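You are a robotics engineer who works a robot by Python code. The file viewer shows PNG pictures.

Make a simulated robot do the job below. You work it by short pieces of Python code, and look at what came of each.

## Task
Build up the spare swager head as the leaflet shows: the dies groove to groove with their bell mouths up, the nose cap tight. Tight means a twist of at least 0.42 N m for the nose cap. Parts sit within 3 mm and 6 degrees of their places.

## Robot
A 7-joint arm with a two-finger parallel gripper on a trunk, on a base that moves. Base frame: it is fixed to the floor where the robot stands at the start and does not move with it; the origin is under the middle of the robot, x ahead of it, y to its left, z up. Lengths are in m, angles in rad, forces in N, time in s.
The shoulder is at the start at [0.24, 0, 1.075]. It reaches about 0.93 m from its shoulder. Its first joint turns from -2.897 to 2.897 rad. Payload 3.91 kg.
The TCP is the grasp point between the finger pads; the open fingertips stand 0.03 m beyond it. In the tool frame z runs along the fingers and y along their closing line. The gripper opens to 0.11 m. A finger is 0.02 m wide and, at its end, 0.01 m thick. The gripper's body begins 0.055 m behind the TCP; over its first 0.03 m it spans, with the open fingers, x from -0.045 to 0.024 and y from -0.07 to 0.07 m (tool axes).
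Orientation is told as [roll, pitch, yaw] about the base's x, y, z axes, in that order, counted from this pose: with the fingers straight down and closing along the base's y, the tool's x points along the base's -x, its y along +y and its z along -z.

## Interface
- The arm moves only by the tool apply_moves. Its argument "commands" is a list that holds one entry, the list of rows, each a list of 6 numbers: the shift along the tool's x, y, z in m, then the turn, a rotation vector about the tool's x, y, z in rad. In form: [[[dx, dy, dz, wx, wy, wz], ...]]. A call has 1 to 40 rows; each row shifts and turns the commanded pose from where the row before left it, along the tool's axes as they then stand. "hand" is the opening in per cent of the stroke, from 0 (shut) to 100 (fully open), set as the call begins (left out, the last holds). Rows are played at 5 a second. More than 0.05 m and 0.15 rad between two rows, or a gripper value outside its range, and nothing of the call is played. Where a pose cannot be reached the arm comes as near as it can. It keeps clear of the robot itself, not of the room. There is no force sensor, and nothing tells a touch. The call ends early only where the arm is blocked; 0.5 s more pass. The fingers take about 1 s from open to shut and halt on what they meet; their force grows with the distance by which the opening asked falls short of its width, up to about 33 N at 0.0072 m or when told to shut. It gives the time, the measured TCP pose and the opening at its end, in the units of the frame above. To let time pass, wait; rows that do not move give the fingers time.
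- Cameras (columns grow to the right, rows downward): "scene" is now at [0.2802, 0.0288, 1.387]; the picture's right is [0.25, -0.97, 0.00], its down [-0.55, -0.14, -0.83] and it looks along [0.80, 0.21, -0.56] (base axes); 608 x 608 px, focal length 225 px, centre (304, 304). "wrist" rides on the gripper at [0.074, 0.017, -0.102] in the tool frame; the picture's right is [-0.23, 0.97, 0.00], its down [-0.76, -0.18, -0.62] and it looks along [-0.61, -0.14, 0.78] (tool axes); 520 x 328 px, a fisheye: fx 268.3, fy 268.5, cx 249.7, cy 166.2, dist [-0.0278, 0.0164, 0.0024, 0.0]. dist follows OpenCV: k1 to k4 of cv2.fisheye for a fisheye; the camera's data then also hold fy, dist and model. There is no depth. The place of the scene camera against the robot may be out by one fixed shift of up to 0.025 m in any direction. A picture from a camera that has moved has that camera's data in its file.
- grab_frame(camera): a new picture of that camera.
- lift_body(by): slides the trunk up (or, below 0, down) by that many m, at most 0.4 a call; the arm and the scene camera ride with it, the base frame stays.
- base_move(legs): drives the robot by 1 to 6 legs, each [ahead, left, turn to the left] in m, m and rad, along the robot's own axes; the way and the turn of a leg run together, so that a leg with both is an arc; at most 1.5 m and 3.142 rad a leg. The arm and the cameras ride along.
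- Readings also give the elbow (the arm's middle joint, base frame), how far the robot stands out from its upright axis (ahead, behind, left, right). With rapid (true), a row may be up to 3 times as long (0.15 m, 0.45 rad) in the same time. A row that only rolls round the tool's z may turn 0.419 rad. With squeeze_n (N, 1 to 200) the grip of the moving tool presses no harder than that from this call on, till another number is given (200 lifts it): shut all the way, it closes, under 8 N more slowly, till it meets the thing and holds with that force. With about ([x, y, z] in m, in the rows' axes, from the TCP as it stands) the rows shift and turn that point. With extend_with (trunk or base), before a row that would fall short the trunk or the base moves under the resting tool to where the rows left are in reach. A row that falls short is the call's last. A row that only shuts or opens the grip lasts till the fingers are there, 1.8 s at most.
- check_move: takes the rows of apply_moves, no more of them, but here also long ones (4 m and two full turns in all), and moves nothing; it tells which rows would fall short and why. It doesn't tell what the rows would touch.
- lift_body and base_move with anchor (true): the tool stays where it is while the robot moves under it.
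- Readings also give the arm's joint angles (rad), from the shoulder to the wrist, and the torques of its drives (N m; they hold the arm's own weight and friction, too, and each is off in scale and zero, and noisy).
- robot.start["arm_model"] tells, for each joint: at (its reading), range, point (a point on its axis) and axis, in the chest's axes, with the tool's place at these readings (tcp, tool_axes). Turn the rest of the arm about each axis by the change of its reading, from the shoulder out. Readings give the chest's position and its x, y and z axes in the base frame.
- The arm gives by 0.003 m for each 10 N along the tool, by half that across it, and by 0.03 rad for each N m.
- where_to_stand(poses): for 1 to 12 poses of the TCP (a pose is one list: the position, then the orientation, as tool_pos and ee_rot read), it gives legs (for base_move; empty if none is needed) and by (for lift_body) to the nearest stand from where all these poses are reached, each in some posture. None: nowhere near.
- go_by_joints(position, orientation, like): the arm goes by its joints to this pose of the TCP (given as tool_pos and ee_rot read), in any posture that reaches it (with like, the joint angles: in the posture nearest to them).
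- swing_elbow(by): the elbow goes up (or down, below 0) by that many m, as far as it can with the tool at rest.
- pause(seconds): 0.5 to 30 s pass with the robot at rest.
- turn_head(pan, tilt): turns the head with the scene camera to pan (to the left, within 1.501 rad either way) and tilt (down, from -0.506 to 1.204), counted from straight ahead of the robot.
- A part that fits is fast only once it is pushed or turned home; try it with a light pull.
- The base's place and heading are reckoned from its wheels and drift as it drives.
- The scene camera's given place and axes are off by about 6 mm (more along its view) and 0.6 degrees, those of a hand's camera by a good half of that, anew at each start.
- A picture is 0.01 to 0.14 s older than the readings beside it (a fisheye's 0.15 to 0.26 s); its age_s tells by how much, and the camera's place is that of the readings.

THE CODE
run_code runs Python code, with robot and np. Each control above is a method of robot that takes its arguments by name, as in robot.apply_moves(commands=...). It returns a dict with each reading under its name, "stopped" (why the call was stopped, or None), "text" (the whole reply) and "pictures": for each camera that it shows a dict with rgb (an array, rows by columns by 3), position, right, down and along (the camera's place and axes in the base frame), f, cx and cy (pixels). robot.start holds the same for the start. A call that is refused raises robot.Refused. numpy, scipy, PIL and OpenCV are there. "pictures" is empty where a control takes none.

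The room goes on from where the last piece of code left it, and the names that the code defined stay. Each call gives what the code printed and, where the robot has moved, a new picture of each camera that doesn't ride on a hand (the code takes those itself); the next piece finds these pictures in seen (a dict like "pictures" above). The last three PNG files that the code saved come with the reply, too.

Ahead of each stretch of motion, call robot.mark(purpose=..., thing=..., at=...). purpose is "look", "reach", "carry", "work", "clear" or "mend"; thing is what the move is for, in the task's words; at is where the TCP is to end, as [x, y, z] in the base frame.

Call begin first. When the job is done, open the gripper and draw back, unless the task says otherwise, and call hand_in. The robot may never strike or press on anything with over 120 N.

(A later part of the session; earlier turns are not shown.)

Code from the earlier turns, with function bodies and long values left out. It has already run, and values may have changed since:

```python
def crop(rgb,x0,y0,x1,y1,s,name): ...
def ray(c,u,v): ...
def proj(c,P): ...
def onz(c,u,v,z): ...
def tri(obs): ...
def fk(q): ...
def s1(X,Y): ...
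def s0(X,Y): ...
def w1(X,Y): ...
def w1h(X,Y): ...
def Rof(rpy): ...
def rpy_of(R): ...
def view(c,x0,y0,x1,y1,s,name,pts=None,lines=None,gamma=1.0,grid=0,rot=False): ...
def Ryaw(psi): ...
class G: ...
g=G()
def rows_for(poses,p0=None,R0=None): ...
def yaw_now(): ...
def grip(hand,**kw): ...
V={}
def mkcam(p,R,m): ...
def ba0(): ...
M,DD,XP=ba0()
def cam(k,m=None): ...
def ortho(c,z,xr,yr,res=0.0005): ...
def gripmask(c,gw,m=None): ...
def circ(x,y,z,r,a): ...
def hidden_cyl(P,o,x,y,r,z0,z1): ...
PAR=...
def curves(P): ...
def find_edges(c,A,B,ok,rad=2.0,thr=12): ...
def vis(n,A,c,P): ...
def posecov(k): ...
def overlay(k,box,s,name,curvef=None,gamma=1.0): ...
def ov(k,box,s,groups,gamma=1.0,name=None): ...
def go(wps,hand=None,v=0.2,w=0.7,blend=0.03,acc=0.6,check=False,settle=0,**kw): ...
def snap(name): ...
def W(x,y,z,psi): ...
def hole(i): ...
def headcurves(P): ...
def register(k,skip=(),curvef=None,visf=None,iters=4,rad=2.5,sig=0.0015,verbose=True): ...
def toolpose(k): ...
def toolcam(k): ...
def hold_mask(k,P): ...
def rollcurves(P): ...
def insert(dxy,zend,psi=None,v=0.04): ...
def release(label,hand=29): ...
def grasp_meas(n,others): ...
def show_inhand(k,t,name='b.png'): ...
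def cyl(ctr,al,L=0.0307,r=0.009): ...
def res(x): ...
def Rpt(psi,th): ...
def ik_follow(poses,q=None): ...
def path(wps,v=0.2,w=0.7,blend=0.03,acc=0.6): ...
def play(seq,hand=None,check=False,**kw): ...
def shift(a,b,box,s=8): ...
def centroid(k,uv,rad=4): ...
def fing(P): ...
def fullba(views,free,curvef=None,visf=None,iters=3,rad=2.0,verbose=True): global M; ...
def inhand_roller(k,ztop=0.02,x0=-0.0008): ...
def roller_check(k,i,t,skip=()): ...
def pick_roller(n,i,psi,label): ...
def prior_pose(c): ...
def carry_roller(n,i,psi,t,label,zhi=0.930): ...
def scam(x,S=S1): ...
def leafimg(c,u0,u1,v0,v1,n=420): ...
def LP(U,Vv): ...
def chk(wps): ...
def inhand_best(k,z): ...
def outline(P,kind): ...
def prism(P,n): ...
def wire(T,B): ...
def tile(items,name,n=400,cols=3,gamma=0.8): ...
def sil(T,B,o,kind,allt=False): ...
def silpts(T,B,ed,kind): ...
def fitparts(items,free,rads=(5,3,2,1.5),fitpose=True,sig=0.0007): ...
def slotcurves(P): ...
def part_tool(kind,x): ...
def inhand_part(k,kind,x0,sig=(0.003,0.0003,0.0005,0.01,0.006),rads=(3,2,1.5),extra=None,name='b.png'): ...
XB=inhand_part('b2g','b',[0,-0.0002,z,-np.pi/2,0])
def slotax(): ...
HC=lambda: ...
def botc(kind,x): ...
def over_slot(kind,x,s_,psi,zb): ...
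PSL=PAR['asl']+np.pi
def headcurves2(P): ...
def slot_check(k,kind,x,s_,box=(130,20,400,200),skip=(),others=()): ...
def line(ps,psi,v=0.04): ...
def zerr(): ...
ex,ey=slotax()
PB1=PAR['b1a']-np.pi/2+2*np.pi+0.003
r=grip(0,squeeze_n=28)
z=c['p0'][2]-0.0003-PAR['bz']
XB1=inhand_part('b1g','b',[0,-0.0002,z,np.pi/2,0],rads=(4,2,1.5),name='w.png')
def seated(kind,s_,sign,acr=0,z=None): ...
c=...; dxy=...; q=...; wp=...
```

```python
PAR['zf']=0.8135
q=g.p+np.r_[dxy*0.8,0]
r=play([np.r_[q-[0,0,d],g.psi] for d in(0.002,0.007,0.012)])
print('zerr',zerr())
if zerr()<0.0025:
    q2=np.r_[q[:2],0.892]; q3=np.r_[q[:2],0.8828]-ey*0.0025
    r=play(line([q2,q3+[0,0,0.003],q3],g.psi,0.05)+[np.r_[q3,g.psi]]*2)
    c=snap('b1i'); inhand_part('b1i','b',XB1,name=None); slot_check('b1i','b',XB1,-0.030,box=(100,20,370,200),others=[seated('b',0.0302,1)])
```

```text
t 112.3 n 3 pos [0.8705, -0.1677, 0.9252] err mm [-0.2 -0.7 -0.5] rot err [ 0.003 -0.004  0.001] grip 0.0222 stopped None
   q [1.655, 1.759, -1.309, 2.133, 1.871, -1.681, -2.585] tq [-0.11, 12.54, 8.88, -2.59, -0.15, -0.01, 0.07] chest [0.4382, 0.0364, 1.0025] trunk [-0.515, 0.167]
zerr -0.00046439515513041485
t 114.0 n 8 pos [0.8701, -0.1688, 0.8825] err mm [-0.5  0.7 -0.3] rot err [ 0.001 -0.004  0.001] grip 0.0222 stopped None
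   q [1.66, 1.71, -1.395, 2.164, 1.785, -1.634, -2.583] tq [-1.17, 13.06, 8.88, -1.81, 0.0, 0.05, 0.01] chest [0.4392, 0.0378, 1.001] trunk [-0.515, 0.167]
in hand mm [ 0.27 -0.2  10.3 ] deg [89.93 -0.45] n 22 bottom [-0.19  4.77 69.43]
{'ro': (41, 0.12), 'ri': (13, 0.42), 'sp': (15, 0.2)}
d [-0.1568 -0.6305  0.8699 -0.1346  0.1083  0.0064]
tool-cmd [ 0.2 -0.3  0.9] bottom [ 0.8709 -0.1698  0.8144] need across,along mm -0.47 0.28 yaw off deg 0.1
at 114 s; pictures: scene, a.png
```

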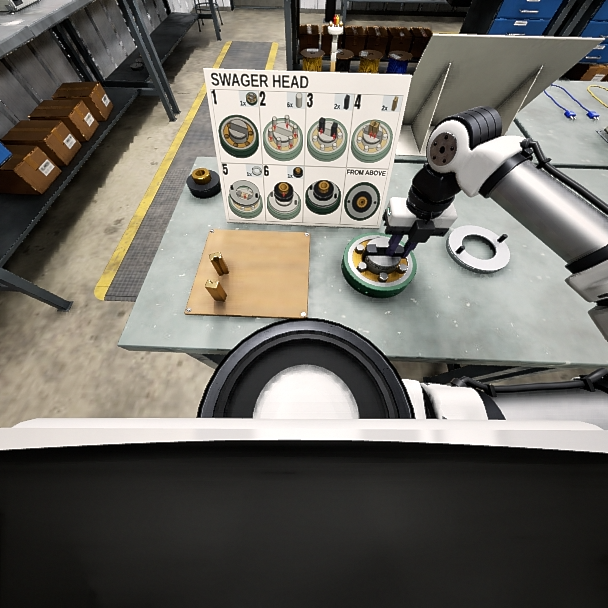

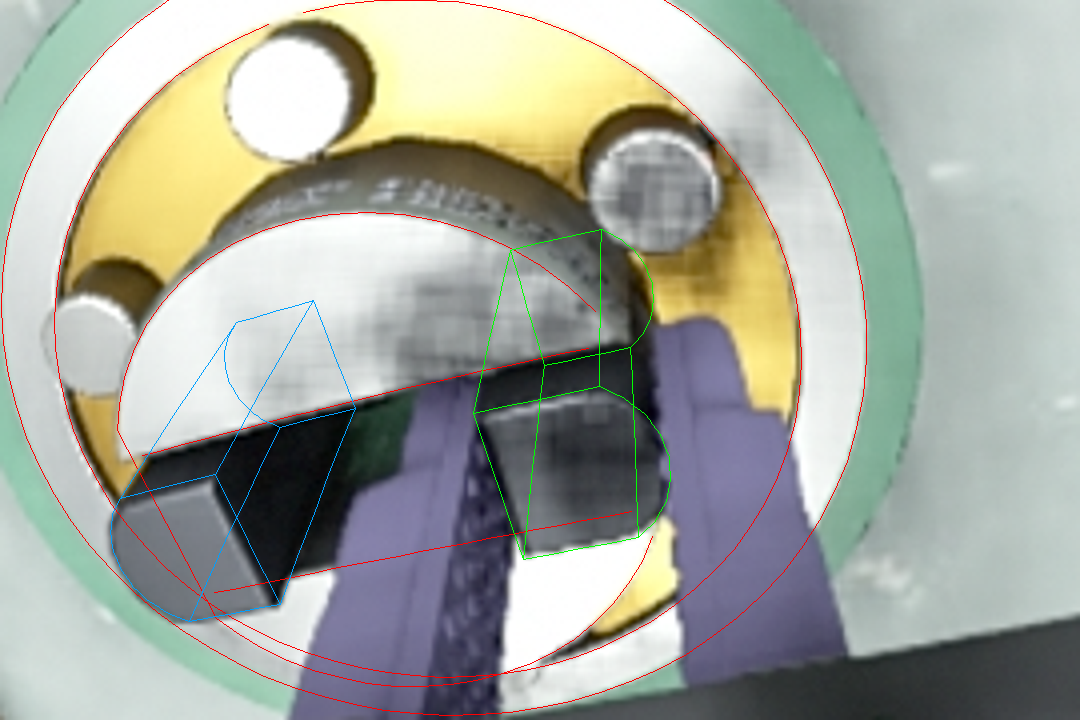

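```python
release('second backer',32); c=snap('b1r')
PD2=PAR['d2a']+np.pi; gd=np.array([np.cos(PAR['d2a']),np.sin(PAR['d2a'])]); xy=np.array([PAR['d2x'],PAR['d2y']])+0.0018*gd
robot.mark(purpose="reach",thing="first die",at=[float(xy[0]),float(xy[1]),0.887])
wp=[(g.p[0],g.p[1],0.93,g.psi),W(*xy,0.925,PD2),W(*xy,0.887,PD2)]
print(go(wp,check=True,blend=0.014))
go(wp,blend=0.014)
r=grip(0,squeeze_n=30); c=snap('d2g')
z=c['p0'][2]-PAR['dz']; print(c['p0']-g.p,z)
XD2=inhand_part('d2g','d',[-0.0018,-0.0002,z,0,0],rads=(4,2,1.5))
```

```text
t 114.8 n 1 pos [0.8711, -0.1687, 0.8818] err mm [ 0.5  0.8 -1. ] rot err [ 0.001 -0.004  0.001] grip 0.0357 stopped None
   q [1.66, 1.709, -1.396, 2.164, 1.784, -1.632, -2.583] tq [-0.06, 12.07, 8.31, -1.15, -0.01, 0.03, 0.09] chest [0.4392, 0.0379, 1.0009] trunk [-0.515, 0.167]
every row is in reach
t 118.9 n 18 pos [0.78, 0.225, 0.8878] err mm [-0.5 -0.2  0.4] rot err [-0.001 -0.001  0.005] grip 0.0357 stopped None
   q [0.606, 1.82, -1.342, 2.419, 1.904, -1.531, -1.171] tq [-0.33, 10.21, 6.33, -2.42, -0.13, -0.03, 0.05] chest [0.4374, 0.0367, 0.9991] trunk [-0.515, 0.167]
t 119.6 n 1 pos [0.78, 0.2251, 0.8877] err mm [-0.5 -0.1  0.3] rot err [-0.001 -0.001  0.005] grip 0.0235 stopped None
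   q [0.606, 1.82, -1.342, 2.419, 1.904, -1.531, -1.171] tq [-0.21, 10.58, 6.72, -2.52, -0.02, -0.07, 0.03] chest [0.4374, 0.0368, 0.9991] trunk [-0.515, 0.167]
[-0.0004 -0.0004  0.0002] 0.020419151402270574
in hand mm [-1.15 -0.13 20.52] deg [-0.09  0.02] n 26 bottom [-1.13 -0.13 79.94]
at 120 s; pictures: scene, b.png
```

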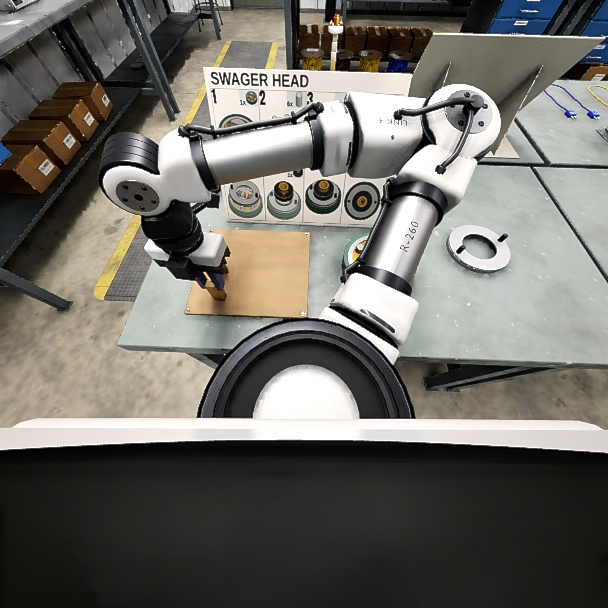

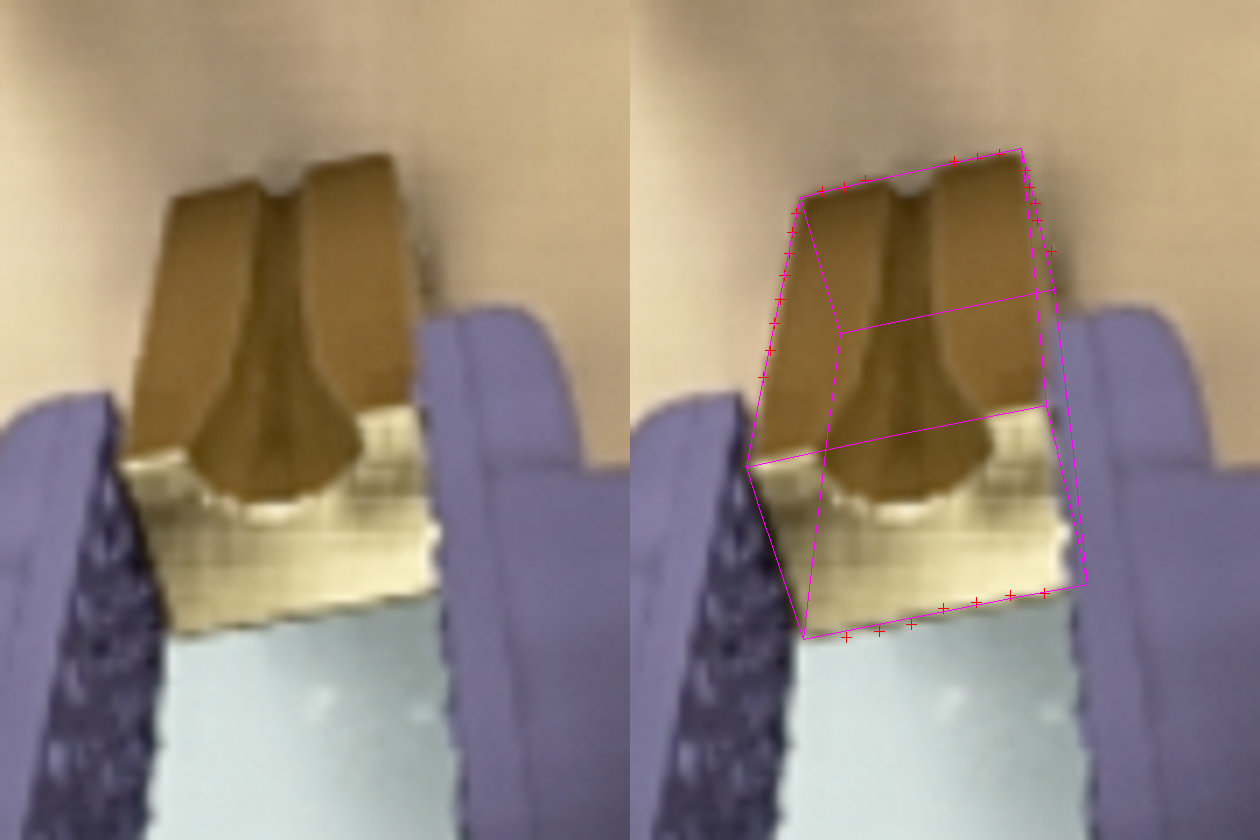

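```python
PSD=PAR['asl']+np.pi/2; ZT=PAR['zf']+0.0594
q=over_slot('d',XD2,0.008,PSD,ZT+0.003)
robot.mark(purpose="carry",thing="first die",at=[float(q[0]),float(q[1]),0.896])
wp=[(g.p[0],g.p[1],0.945,g.psi),W(q[0],q[1],0.976,PSD),W(*q,PSD)]
print(go(wp,check=True,blend=0.014))
go(wp,blend=0.014,settle=2); c=snap('d2p')
OTH=[seated('b',0.0302,1),seated('b',-0.0303,-1)]
x=inhand_part('d2p','d',XD2); dxy,da=slot_check('d2p','d',XD2,0.008,box=(140,0,360,170),others=OTH)
```

```text
every row is in reach
t 124.3 n 23 pos [0.8728, -0.133, 0.956] err mm [ 1.3 -0.5 -0.2] rot err [-0.    -0.002  0.005] grip 0.0235 stopped None
   q [1.593, 1.801, -1.232, 2.142, 1.951, -1.717, -0.925] tq [-0.26, 12.71, 8.5, -3.29, 0.03, -0.15, 0.03] chest [0.4382, 0.036, 1.0005] trunk [-0.515, 0.167]
in hand mm [-1.44  0.04 20.36] deg [0.07 0.42] n 28 bottom [-1.01  0.04 79.79]
{'ro': (37, 0.14), 'sp': (21, 0.48), 'sl-1': (5, 0.14), 'sl1': (5, 0.4)}
d [-0.1166  0.027  -0.0151  0.0901  0.4031  0.0503]
tool-cmd [ 0.6  0.3 -0.5] bottom [ 0.8724 -0.131   0.8758] need across,along mm -0.69 -0.53 yaw off deg 0.4
at 124 s; pictures: scene, b.png, a.png
```

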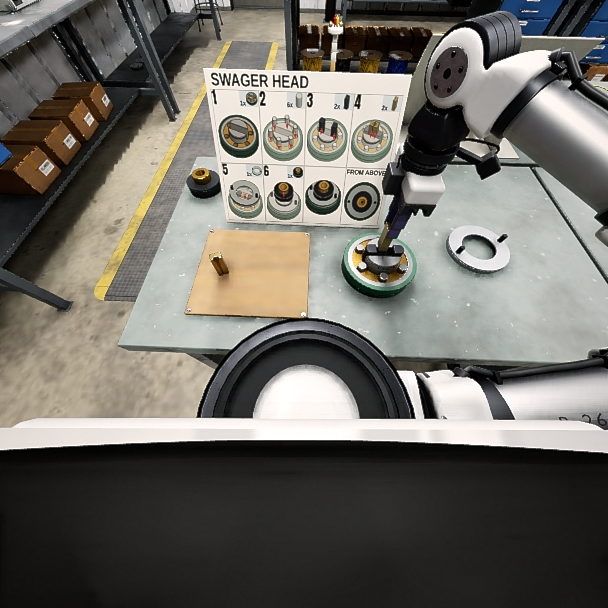

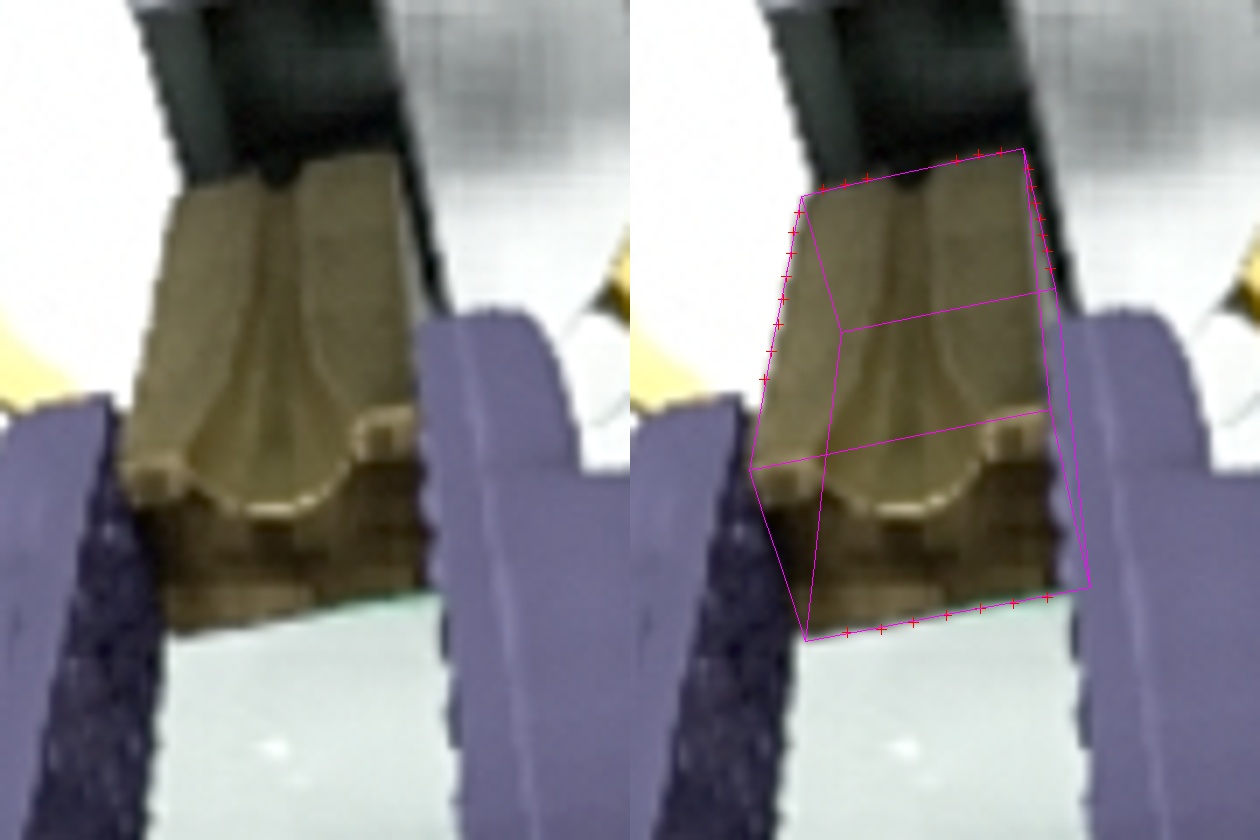

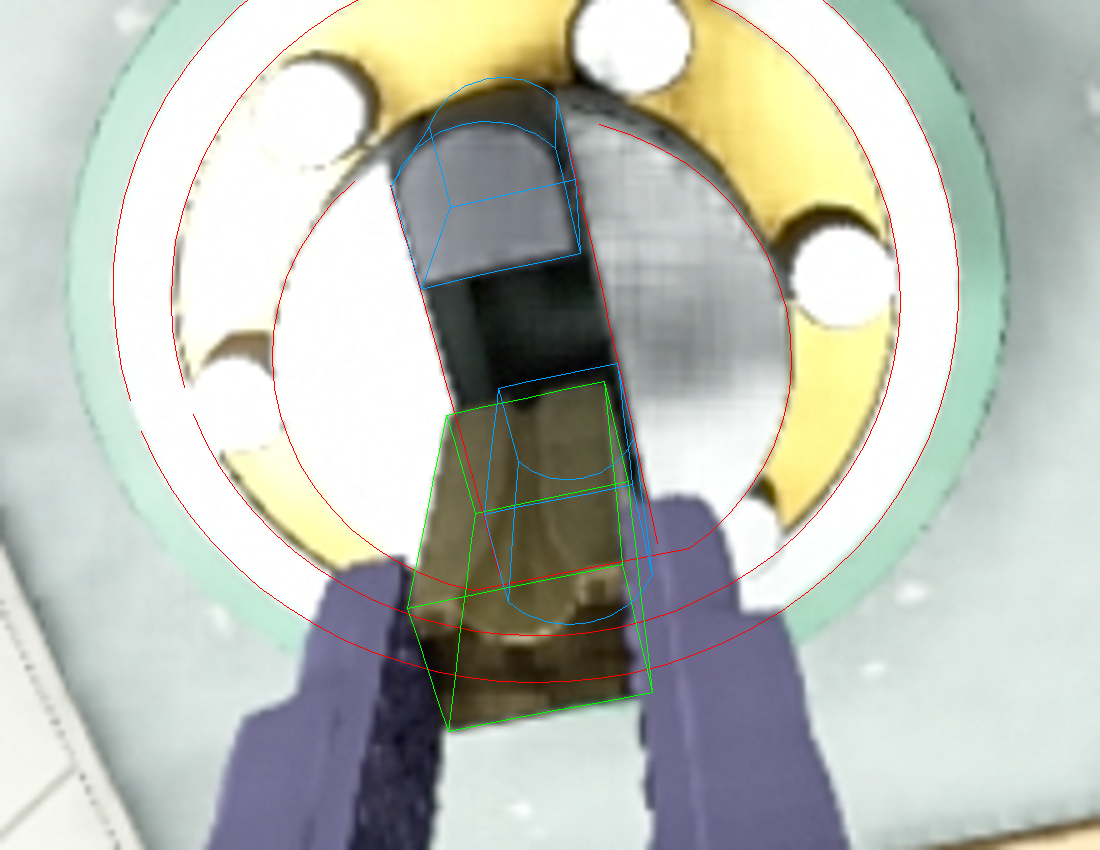

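```python
q=g.p+np.r_[dxy*0.8,0]; ps=g.psi-0.004
r=play([np.r_[q-[0,0,d],ps] for d in(0.002,0.007,0.012,0.017)])
print('zerr',zerr())
if zerr()<0.0025:
    q2=np.r_[q[:2],0.8965]; q3=np.r_[q[:2],0.8958]+ey*0.0022
    r=play(line([q2],ps,0.05)+[np.r_[q3,ps]]*3)
    c=snap('d2i'); inhand_part('d2i','d',XD2,name=None); slot_check('d2i','d',XD2,0.0104,box=(140,0,360,190),others=OTH)
```

```text
t 125.4 n 4 pos [0.8708, -0.1331, 0.9383] err mm [-0.1 -0.2 -0.9] rot err [ 0.001 -0.002  0.002] grip 0.0235 stopped None
   q [1.604, 1.787, -1.269, 2.164, 1.922, -1.688, -0.916] tq [0.72, 12.04, 8.44, -2.38, -0.02, -0.09, -0.01] chest [0.4382, 0.0364, 1.0004] trunk [-0.515, 0.167]
zerr -0.0009419013701154055
t 127.3 n 9 pos [0.8721, -0.1309, 0.896] err mm [ 1.1 -0.2  0.2] rot err [ 0.001 -0.002  0.002] grip 0.0235 stopped None
   q [1.602, 1.738, -1.361, 2.211, 1.831, -1.632, -0.895] tq [-0.25, 12.89, 8.72, -2.33, 0.05, -0.09, 0.07] chest [0.4382, 0.0364, 1.0004] trunk [-0.515, 0.167]
in hand mm [-2.81 -0.6  20.41] deg [-0.11  0.11] n 17 bottom [-2.69 -0.6  79.84]
{'ro': (41, 0.14), 'sp': (11, 0.49)}
d [-0.9934 -1.2046  0.0656  0.1453  0.3056 -0.0116]
tool-cmd [ 0.  -1.1 -0.1] bottom [ 0.8713 -0.1305  0.8158] need across,along mm 0.38 1.39 yaw off deg -0.1
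at 127 s; pictures: scene, a.png
```

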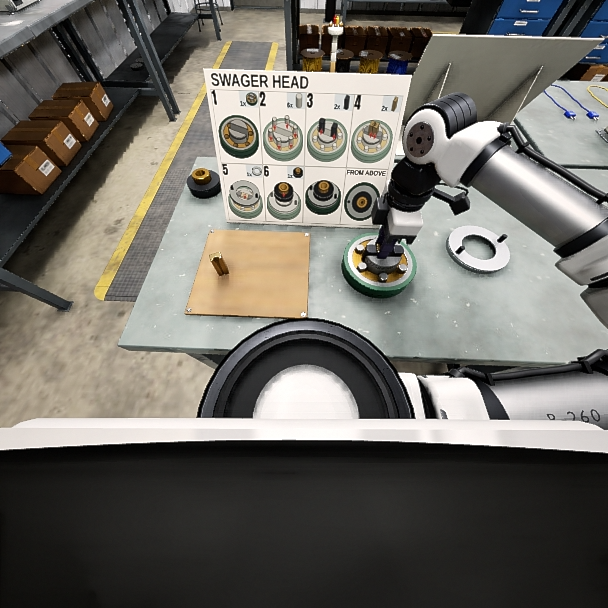

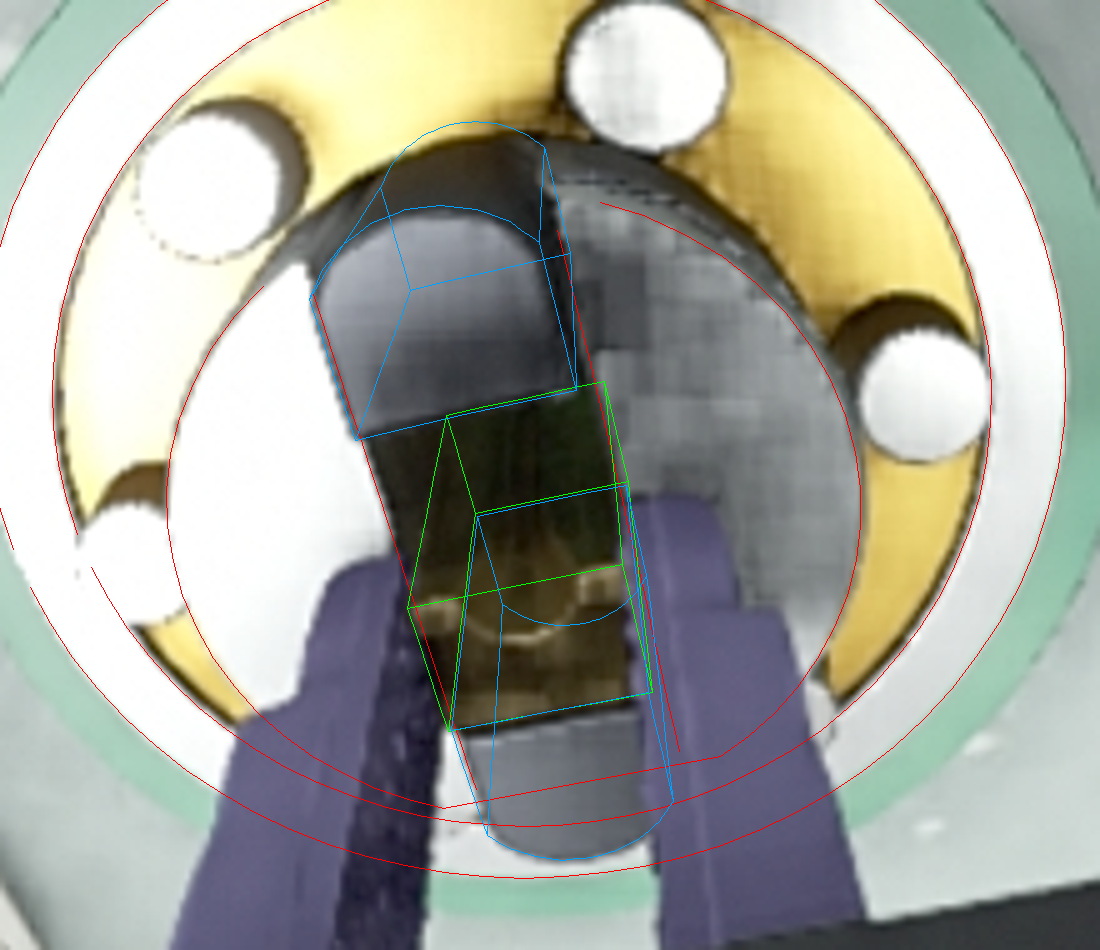

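```python
r=play([np.r_[g.p+ey*0.001,g.psi]])
release('first die',32); c=snap('d2r')
PD1=PAR['d1a']; xy=np.array([PAR['d1x'],PAR['d1y']])
robot.mark(purpose="reach",thing="second die",at=[float(xy[0]),float(xy[1]),0.888])
wp=[(g.p[0],g.p[1],0.93,g.psi),W(*xy,0.925,PD1),W(*xy,0.8885,PD1)]
print(np.degrees(PD1),go(wp,check=True,blend=0.014))
go(wp,blend=0.014)
r=grip(0,squeeze_n=30); c=snap('d1g')
z=c['p0'][2]-PAR['dz']; print(c['p0']-g.p,z)
XD1=inhand_part('d1g','d',[0,-0.0002,z,np.pi,0],rads=(4,2,1.5))
view(V['d2r'],170,20,330,190,6,'a.png',gamma=0.6)
```

```text
t 127.9 n 1 pos [0.8721, -0.1307, 0.8963] err mm [ 1.1 -1.   0.5] rot err [-0.    -0.002  0.002] grip 0.0235 stopped None
   q [1.6, 1.74, -1.361, 2.213, 1.831, -1.634, -0.894] tq [-1.46, 12.2, 8.64, -1.71, 0.17, 0.13, 0.08] chest [0.4382, 0.0363, 1.0004] trunk [-0.515, 0.167]
t 128.6 n 1 pos [0.8714, -0.1305, 0.8964] err mm [ 0.4 -0.8  0.6] rot err [-0.002 -0.001 -0.   ] grip 0.0353 stopped None
   q [1.6, 1.74, -1.361, 2.213, 1.831, -1.634, -0.894] tq [-0.19, 11.85, 8.37, -2.9, 0.04, -0.09, 0.05] chest [0.4381, 0.0365, 1.0004] trunk [-0.515, 0.167]
200.52336512800494 every row is in reach
t 133.9 n 24 pos [0.849, 0.2318, 0.8891] err mm [-0.6 -0.1  0.2] rot err [-0.003 -0.004 -0.002] grip 0.0353 stopped None
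   q [0.583, 1.728, -1.368, 2.232, 1.817, -1.635, -1.82] tq [0.31, 11.27, 7.92, -1.4, -0.1, -0.14, 0.06] chest [0.4378, 0.0366, 1.0007] trunk [-0.515, 0.167]
t 134.6 n 1 pos [0.849, 0.2314, 0.889] err mm [-0.6 -0.5  0.1] rot err [-0.003 -0.004 -0.002] grip 0.0234 stopped None
   q [0.583, 1.726, -1.368, 2.234, 1.817, -1.635, -1.82] tq [-0.35, 11.92, 8.26, -1.89, -0.11, -0.15, -0.02] chest [0.4378, 0.0366, 1.0007] trunk [-0.515, 0.167]
[ 0.     -0.0004 -0.0001] 0.02167813484033665
in hand mm [-0.05 -0.36 21.83] deg [179.99  -0.07] n 23 bottom [-0.13 -0.36 81.25]
at 135 s; pictures: scene, b.png, a.png
```

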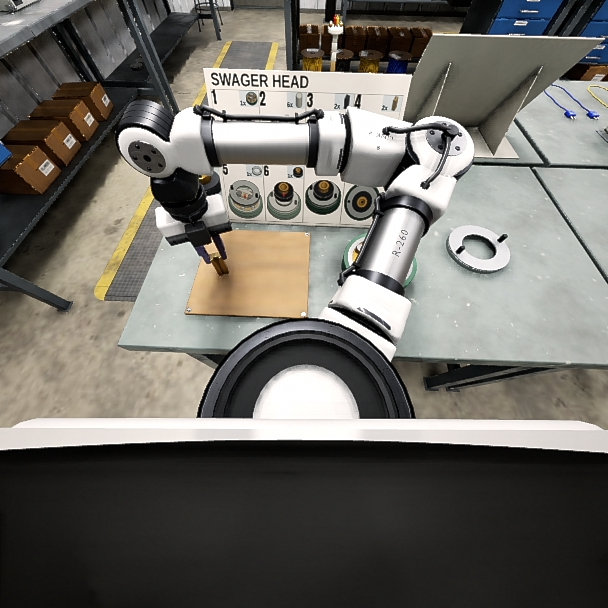

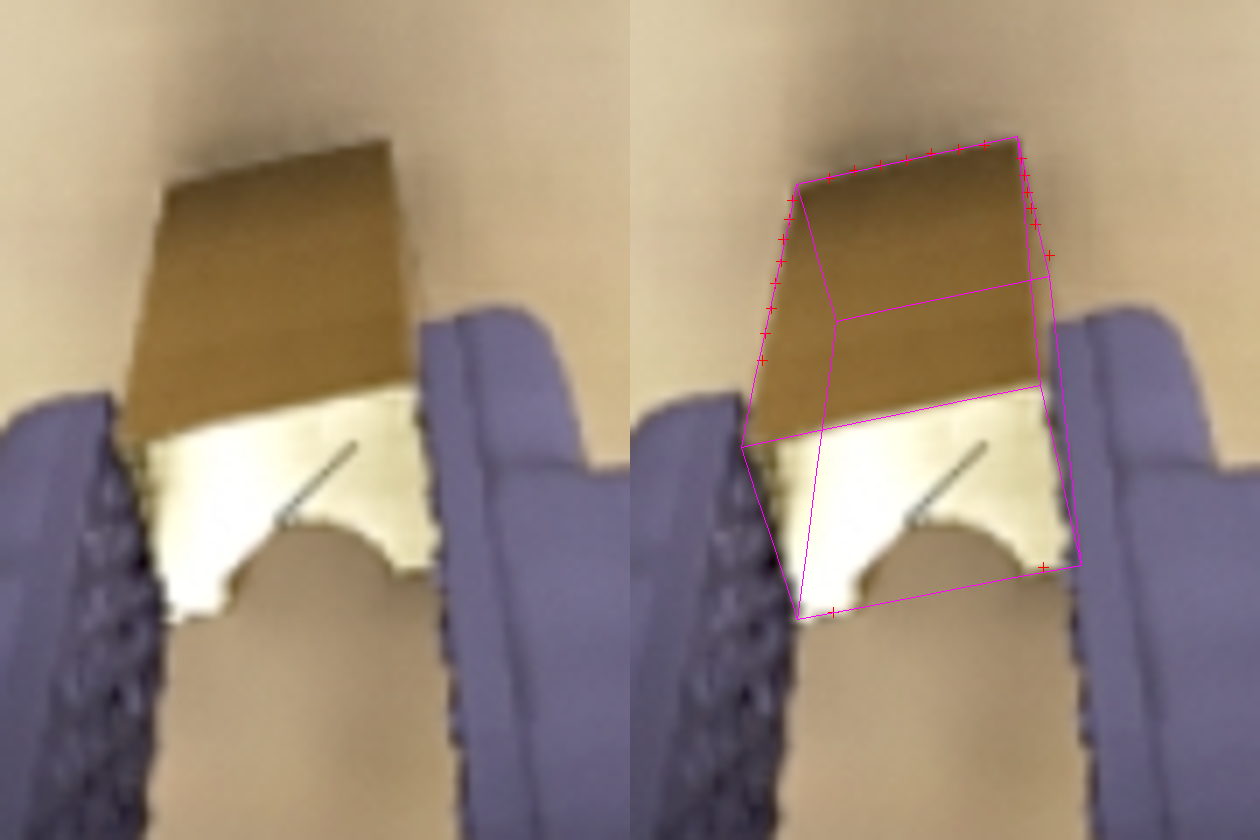

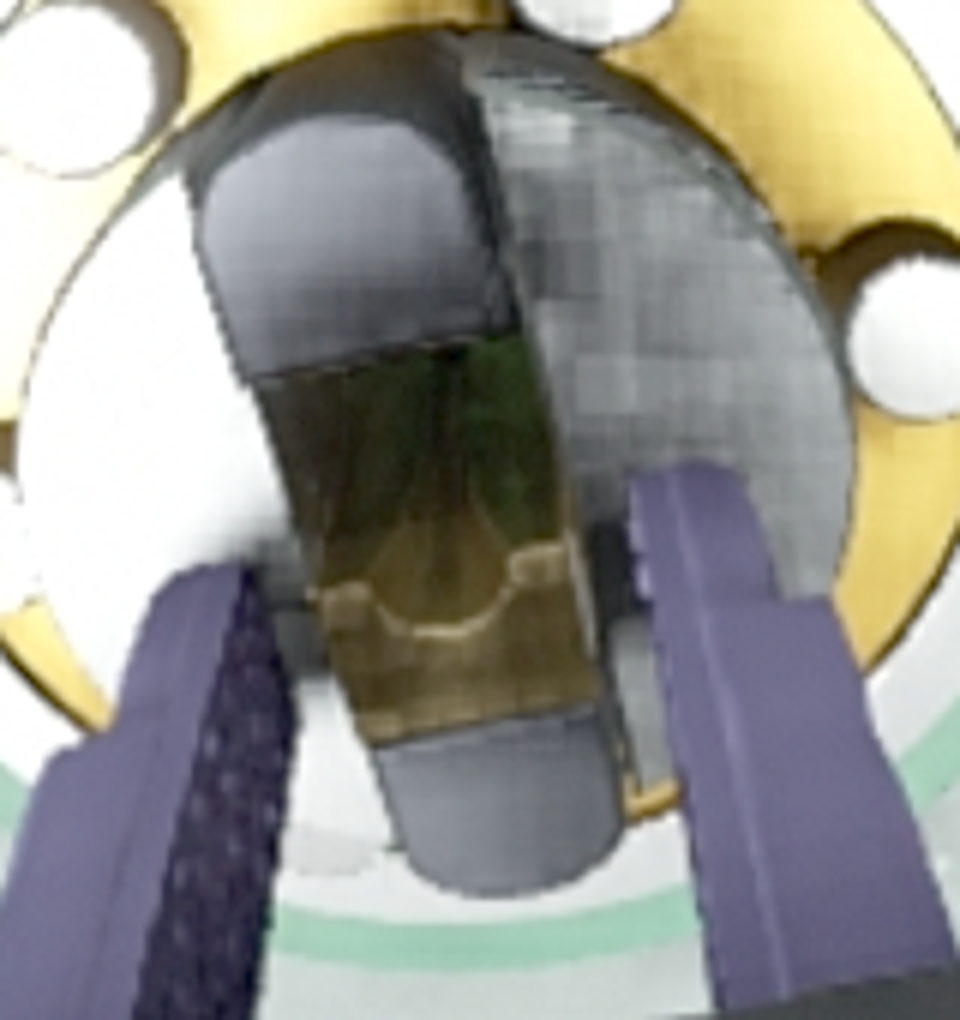

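```python
DD['d2r']=DD['d2i'].copy()
slot_check('d2r','d',XD2,0.0104,box=(140,0,360,190),others=OTH)
def sl(k,u,v,z): P=onz(cam(k),u,v,z)-HC(); return np.round([P@ex*1000,P@ey*1000],2)
for n,pts in dict(backer=[(252,383),(520,333)],groove=[(320,594),(572,540)],back=[(368,745),(597,705)]).items(): print(n,[sl('d2r',170+X/6,20+Y/6,ZT) for X,Y in pts])
```

```text
{'ro': (41, 0.15), 'sp': (13, 0.37), 'sl-1': (4, 0.9), 'sl1': (5, 0.17)}
d [ 0.2076 -0.1903  0.6124  0.3888  0.1799 -0.0958]
tool-cmd [ 0.2 -0.5  0.6] bottom [ 0.8714 -0.1292  0.8164] need across,along mm 0.33 0.12 yaw off deg -0.1
backer [array([ 10.84, -19.59]), array([-12.61, -18.53])]
groove [array([10.89,  2.07]), array([-12.84,   1.94])]
back [array([11.04, 19.32]), array([-11.65,  19.84])]
at 135 s; pictures: a.png
```

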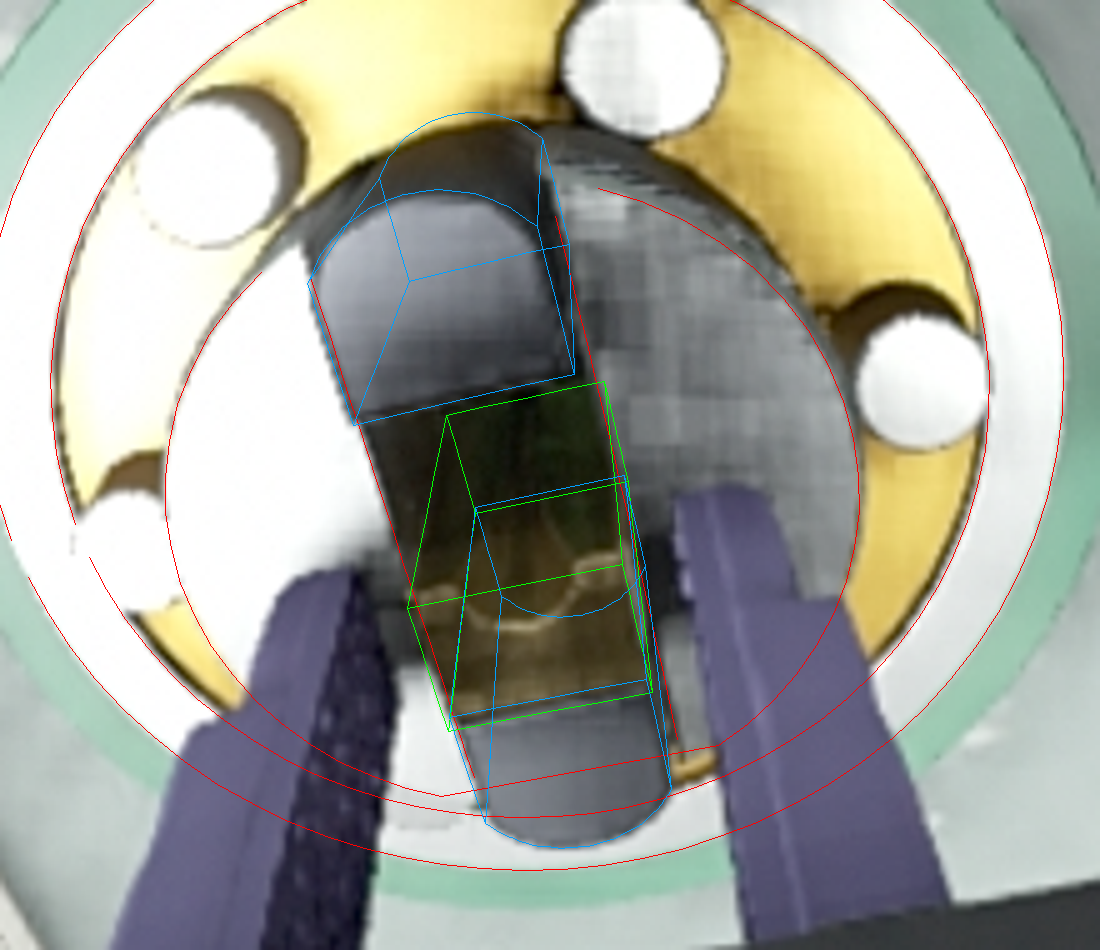

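```python
q=over_slot('d',XD1,-0.0085,PSD,ZT+0.004)-ex*0.0004
robot.mark(purpose="carry",thing="second die",at=[float(q[0]),float(q[1]),0.896])
wp=[(g.p[0],g.p[1],0.945,g.psi),W(q[0],q[1],0.978,PSD-0.003),W(*q,PSD-0.003)]
print(go(wp,check=True,blend=0.014))
go(wp,blend=0.014,settle=2); c=snap('d1p')
OTH=[seated('b',0.0305,1),seated('b',-0.0303,-1,-0.0008),seated('d',0.0105,-1,-0.0008)]
x=inhand_part('d1p','d',XD1); dxy,da=slot_check('d1p','d',XD1,-0.0085,box=(150,10,350,170),others=OTH)
```

```text
every row is in reach
t 139.9 n 26 pos [0.87, -0.1474, 0.9588] err mm [-0.4  0.6  0.2] rot err [ 0.002  0.002 -0.002] grip 0.0236 stopped None
   q [1.616, 1.787, -1.225, 2.122, 1.941, -1.742, -0.953] tq [-0.88, 12.58, 8.6, -2.67, -0.04, -0.06, 0.0] chest [0.4379, 0.0365, 1.001] trunk [-0.515, 0.167]
in hand mm [-0.03 -0.02 21.75] deg [179.97   0.02] n 21 bottom [-0.   -0.02 81.17]
{'ro': (47, 0.11), 'ri': (14, 0.27), 'sp': (20, 0.21), 'sl1': (5, 0.15)}
d [-0.3161 -0.2278  0.251   0.1167  0.0795  0.0016]
tool-cmd [-1.2  0.2  0.4] bottom [ 0.8693 -0.1476  0.8777] need across,along mm 1.8 -0.35 yaw off deg -0.29
at 140 s; pictures: scene, b.png, a.png
```

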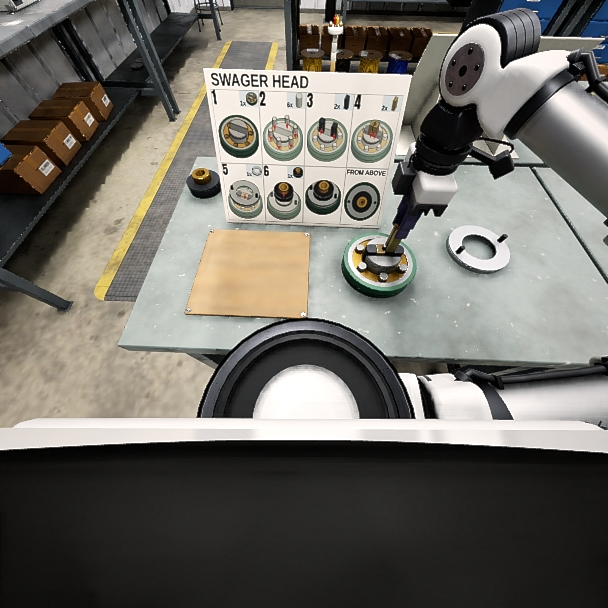

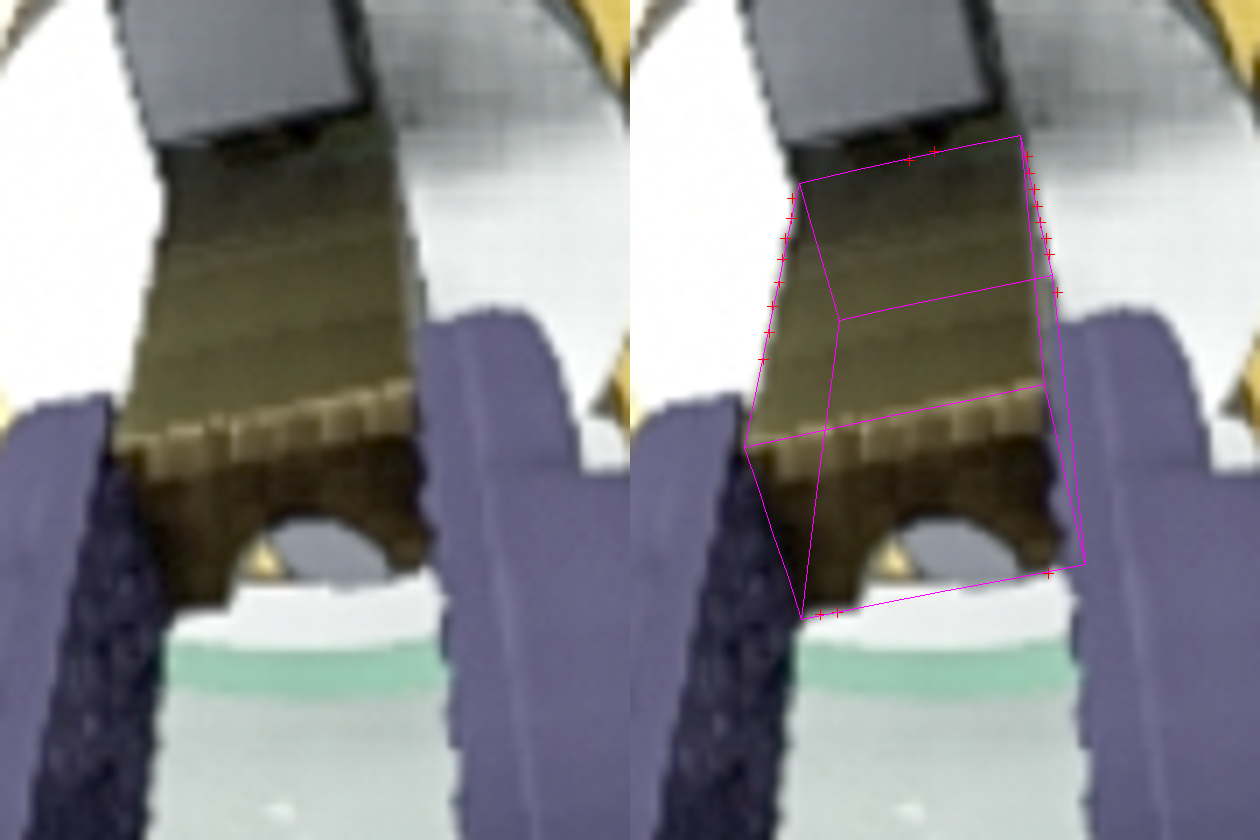

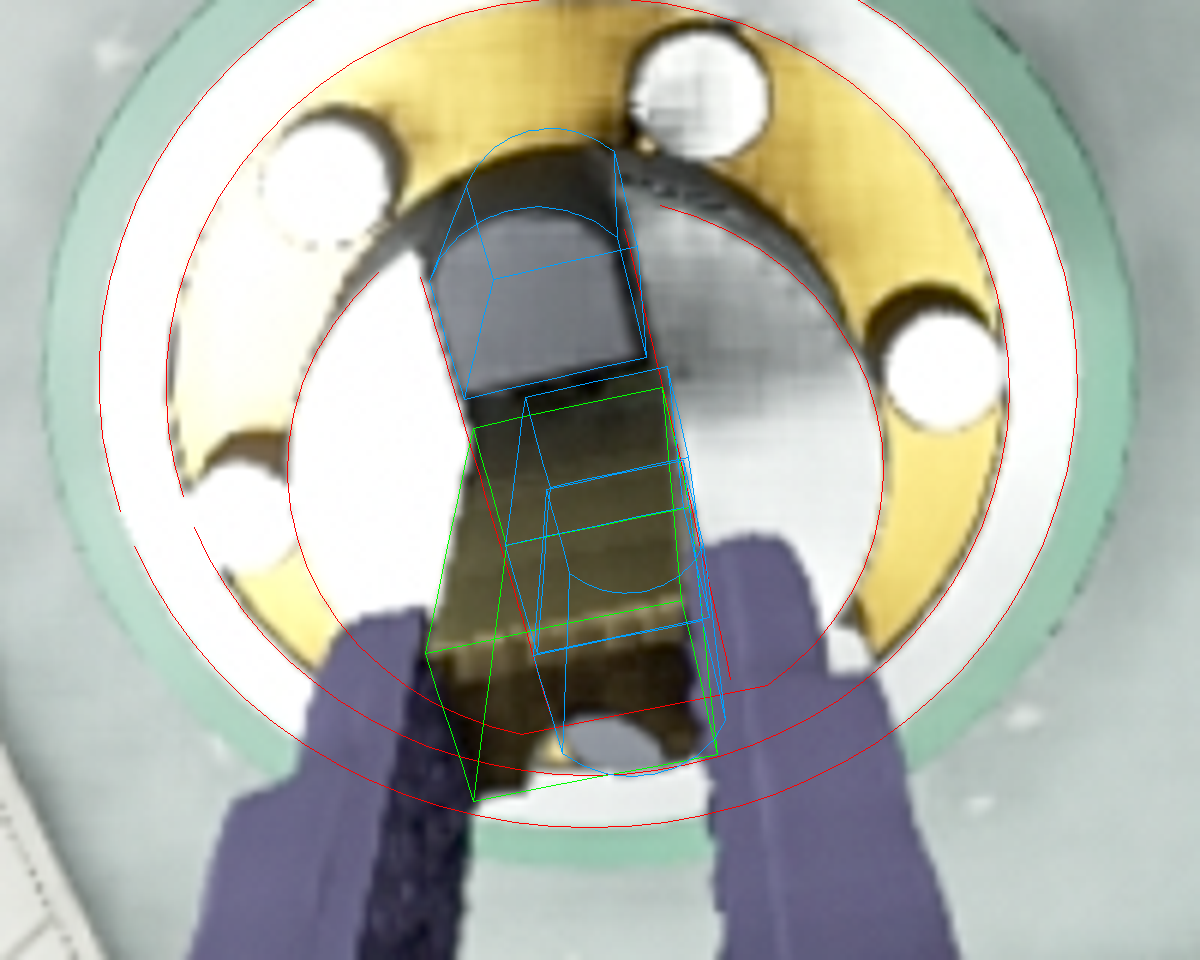

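```python
q=g.p+ex*0.0014-ey*0.0003; ps=g.psi+0.003
r=play([np.r_[q-[0,0,d],ps] for d in(0.001,0.005,0.010,0.010,0.010)])
c=snap('d1p2'); x=inhand_part('d1p2','d',XD1,name=None); dxy,da=slot_check('d1p2','d',XD1,-0.0085,box=(150,10,350,170),others=OTH)
```

```text
t 141.0 n 5 pos [0.8712, -0.148, 0.9485] err mm [-0.6  0.3 -0.1] rot err [0.001 0.002 0.005] grip 0.0236 stopped None
   q [1.618, 1.784, -1.25, 2.129, 1.927, -1.723, -0.965] tq [-0.02, 12.72, 8.48, -2.86, -0.04, -0.18, 0.03] chest [0.4378, 0.0366, 1.0009] trunk [-0.515, 0.167]
in hand mm [ 0.88  0.21 22.06] deg [179.96   0.13] n 18 bottom [ 1.01  0.21 81.49]
{'ro': (47, 0.11), 'ri': (13, 0.12), 'sp': (16, 0.31)}
d [-0.0044 -0.502   0.3239  0.1303  0.0484 -0.0003]
tool-cmd [-0.9 -0.1  0.6] bottom [ 0.871  -0.1482  0.8679] need across,along mm 0.09 0.27 yaw off deg 0.25
at 141 s; pictures: scene, a.png
```

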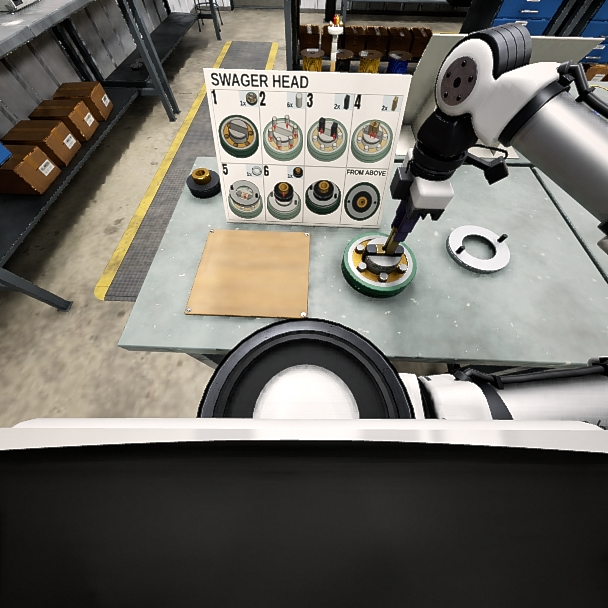

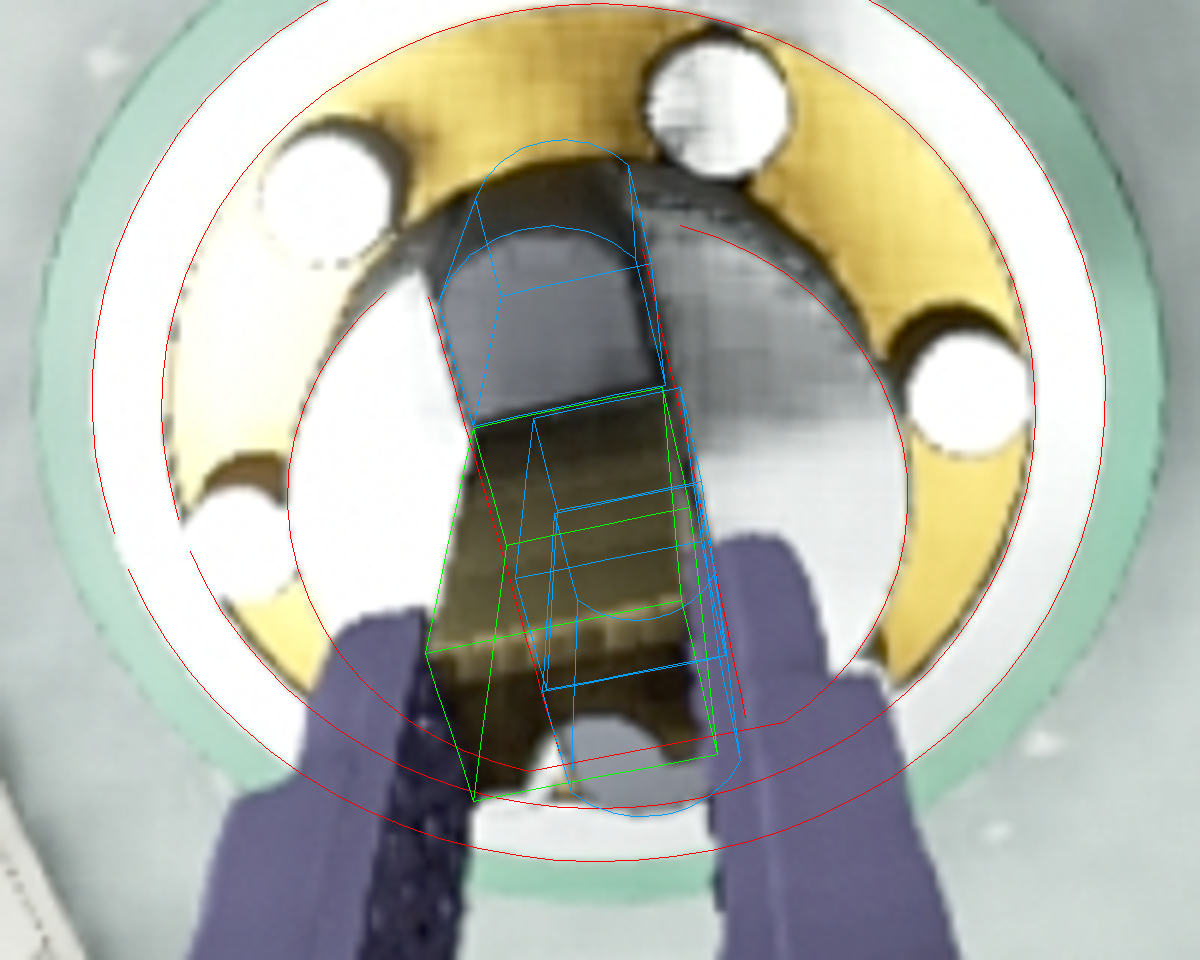

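```python
q=g.p+ey*0.0002-ex*0.0003; ps=g.psi-0.002
r=play([np.r_[q-[0,0,d],ps] for d in(0.003,0.008,0.012)])
if zerr()<0.0025:
    r=play(line([np.r_[q[:2],0.9000]],ps,0.05)); print('zerr',zerr())
    if zerr()<0.0015:
        r=play([np.r_[q[:2],0.8965,ps],np.r_[q[:2]+ey[:2]*0.0005,0.8960,ps],np.r_[q[:2]+ey[:2]*0.0005,0.8960,ps]])
c=snap('d1i'); x=inhand_part('d1i','d',XD1,name=None); dxy,da=slot_check('d1i','d',XD1,-0.0085,box=(150,10,350,200),others=OTH)
```

```text
t 141.9 n 3 pos [0.8724, -0.1475, 0.9357] err mm [ 0.9  0.6 -0.9] rot err [0.001 0.002 0.007] grip 0.0236 stopped None
   q [1.616, 1.766, -1.272, 2.143, 1.901, -1.71, -0.96] tq [-0.12, 11.86, 8.16, -2.18, -0.23, 0.01, 0.0] chest [0.4379, 0.0365, 1.0009] trunk [-0.515, 0.167]
t 143.3 n 5 pos [0.8718, -0.1477, 0.9005] err mm [0.3 0.4 0.5] rot err [0.001 0.002 0.007] grip 0.0236 stopped None
   q [1.625, 1.721, -1.351, 2.183, 1.822, -1.663, -0.951] tq [-0.01, 12.0, 8.19, -2.01, -0.22, -0.13, 0.11] chest [0.4382, 0.0356, 1.0018] trunk [-0.515, 0.167]
zerr 0.0004999999999999449
t 144.0 n 3 pos [0.8724, -0.1478, 0.8959] err mm [ 0.9 -0.2 -0.1] rot err [-0.001  0.002  0.007] grip 0.0236 stopped None
   q [1.623, 1.716, -1.358, 2.187, 1.812, -1.66, -0.946] tq [-0.14, 12.19, 8.21, -2.44, 0.11, 0.02, 0.05] chest [0.4382, 0.0355, 1.0018] trunk [-0.515, 0.167]
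in hand mm [ 0.82 -0.63 21.78] deg [179.9   -0.07] n 12 bottom [ 0.75 -0.63 81.21]
{'ro': (45, 0.13), 'ri': (13, 0.23), 'sp': (12, 0.59)}
d [-0.4547  0.2314  1.0706  0.2289  0.2553  0.0058]
tool-cmd [-0.9 -0.1  1.1] bottom [ 0.8709 -0.1477  0.8158] need across,along mm 0.28 -0.25 yaw off deg 0.2
at 144 s; pictures: scene, a.png
```

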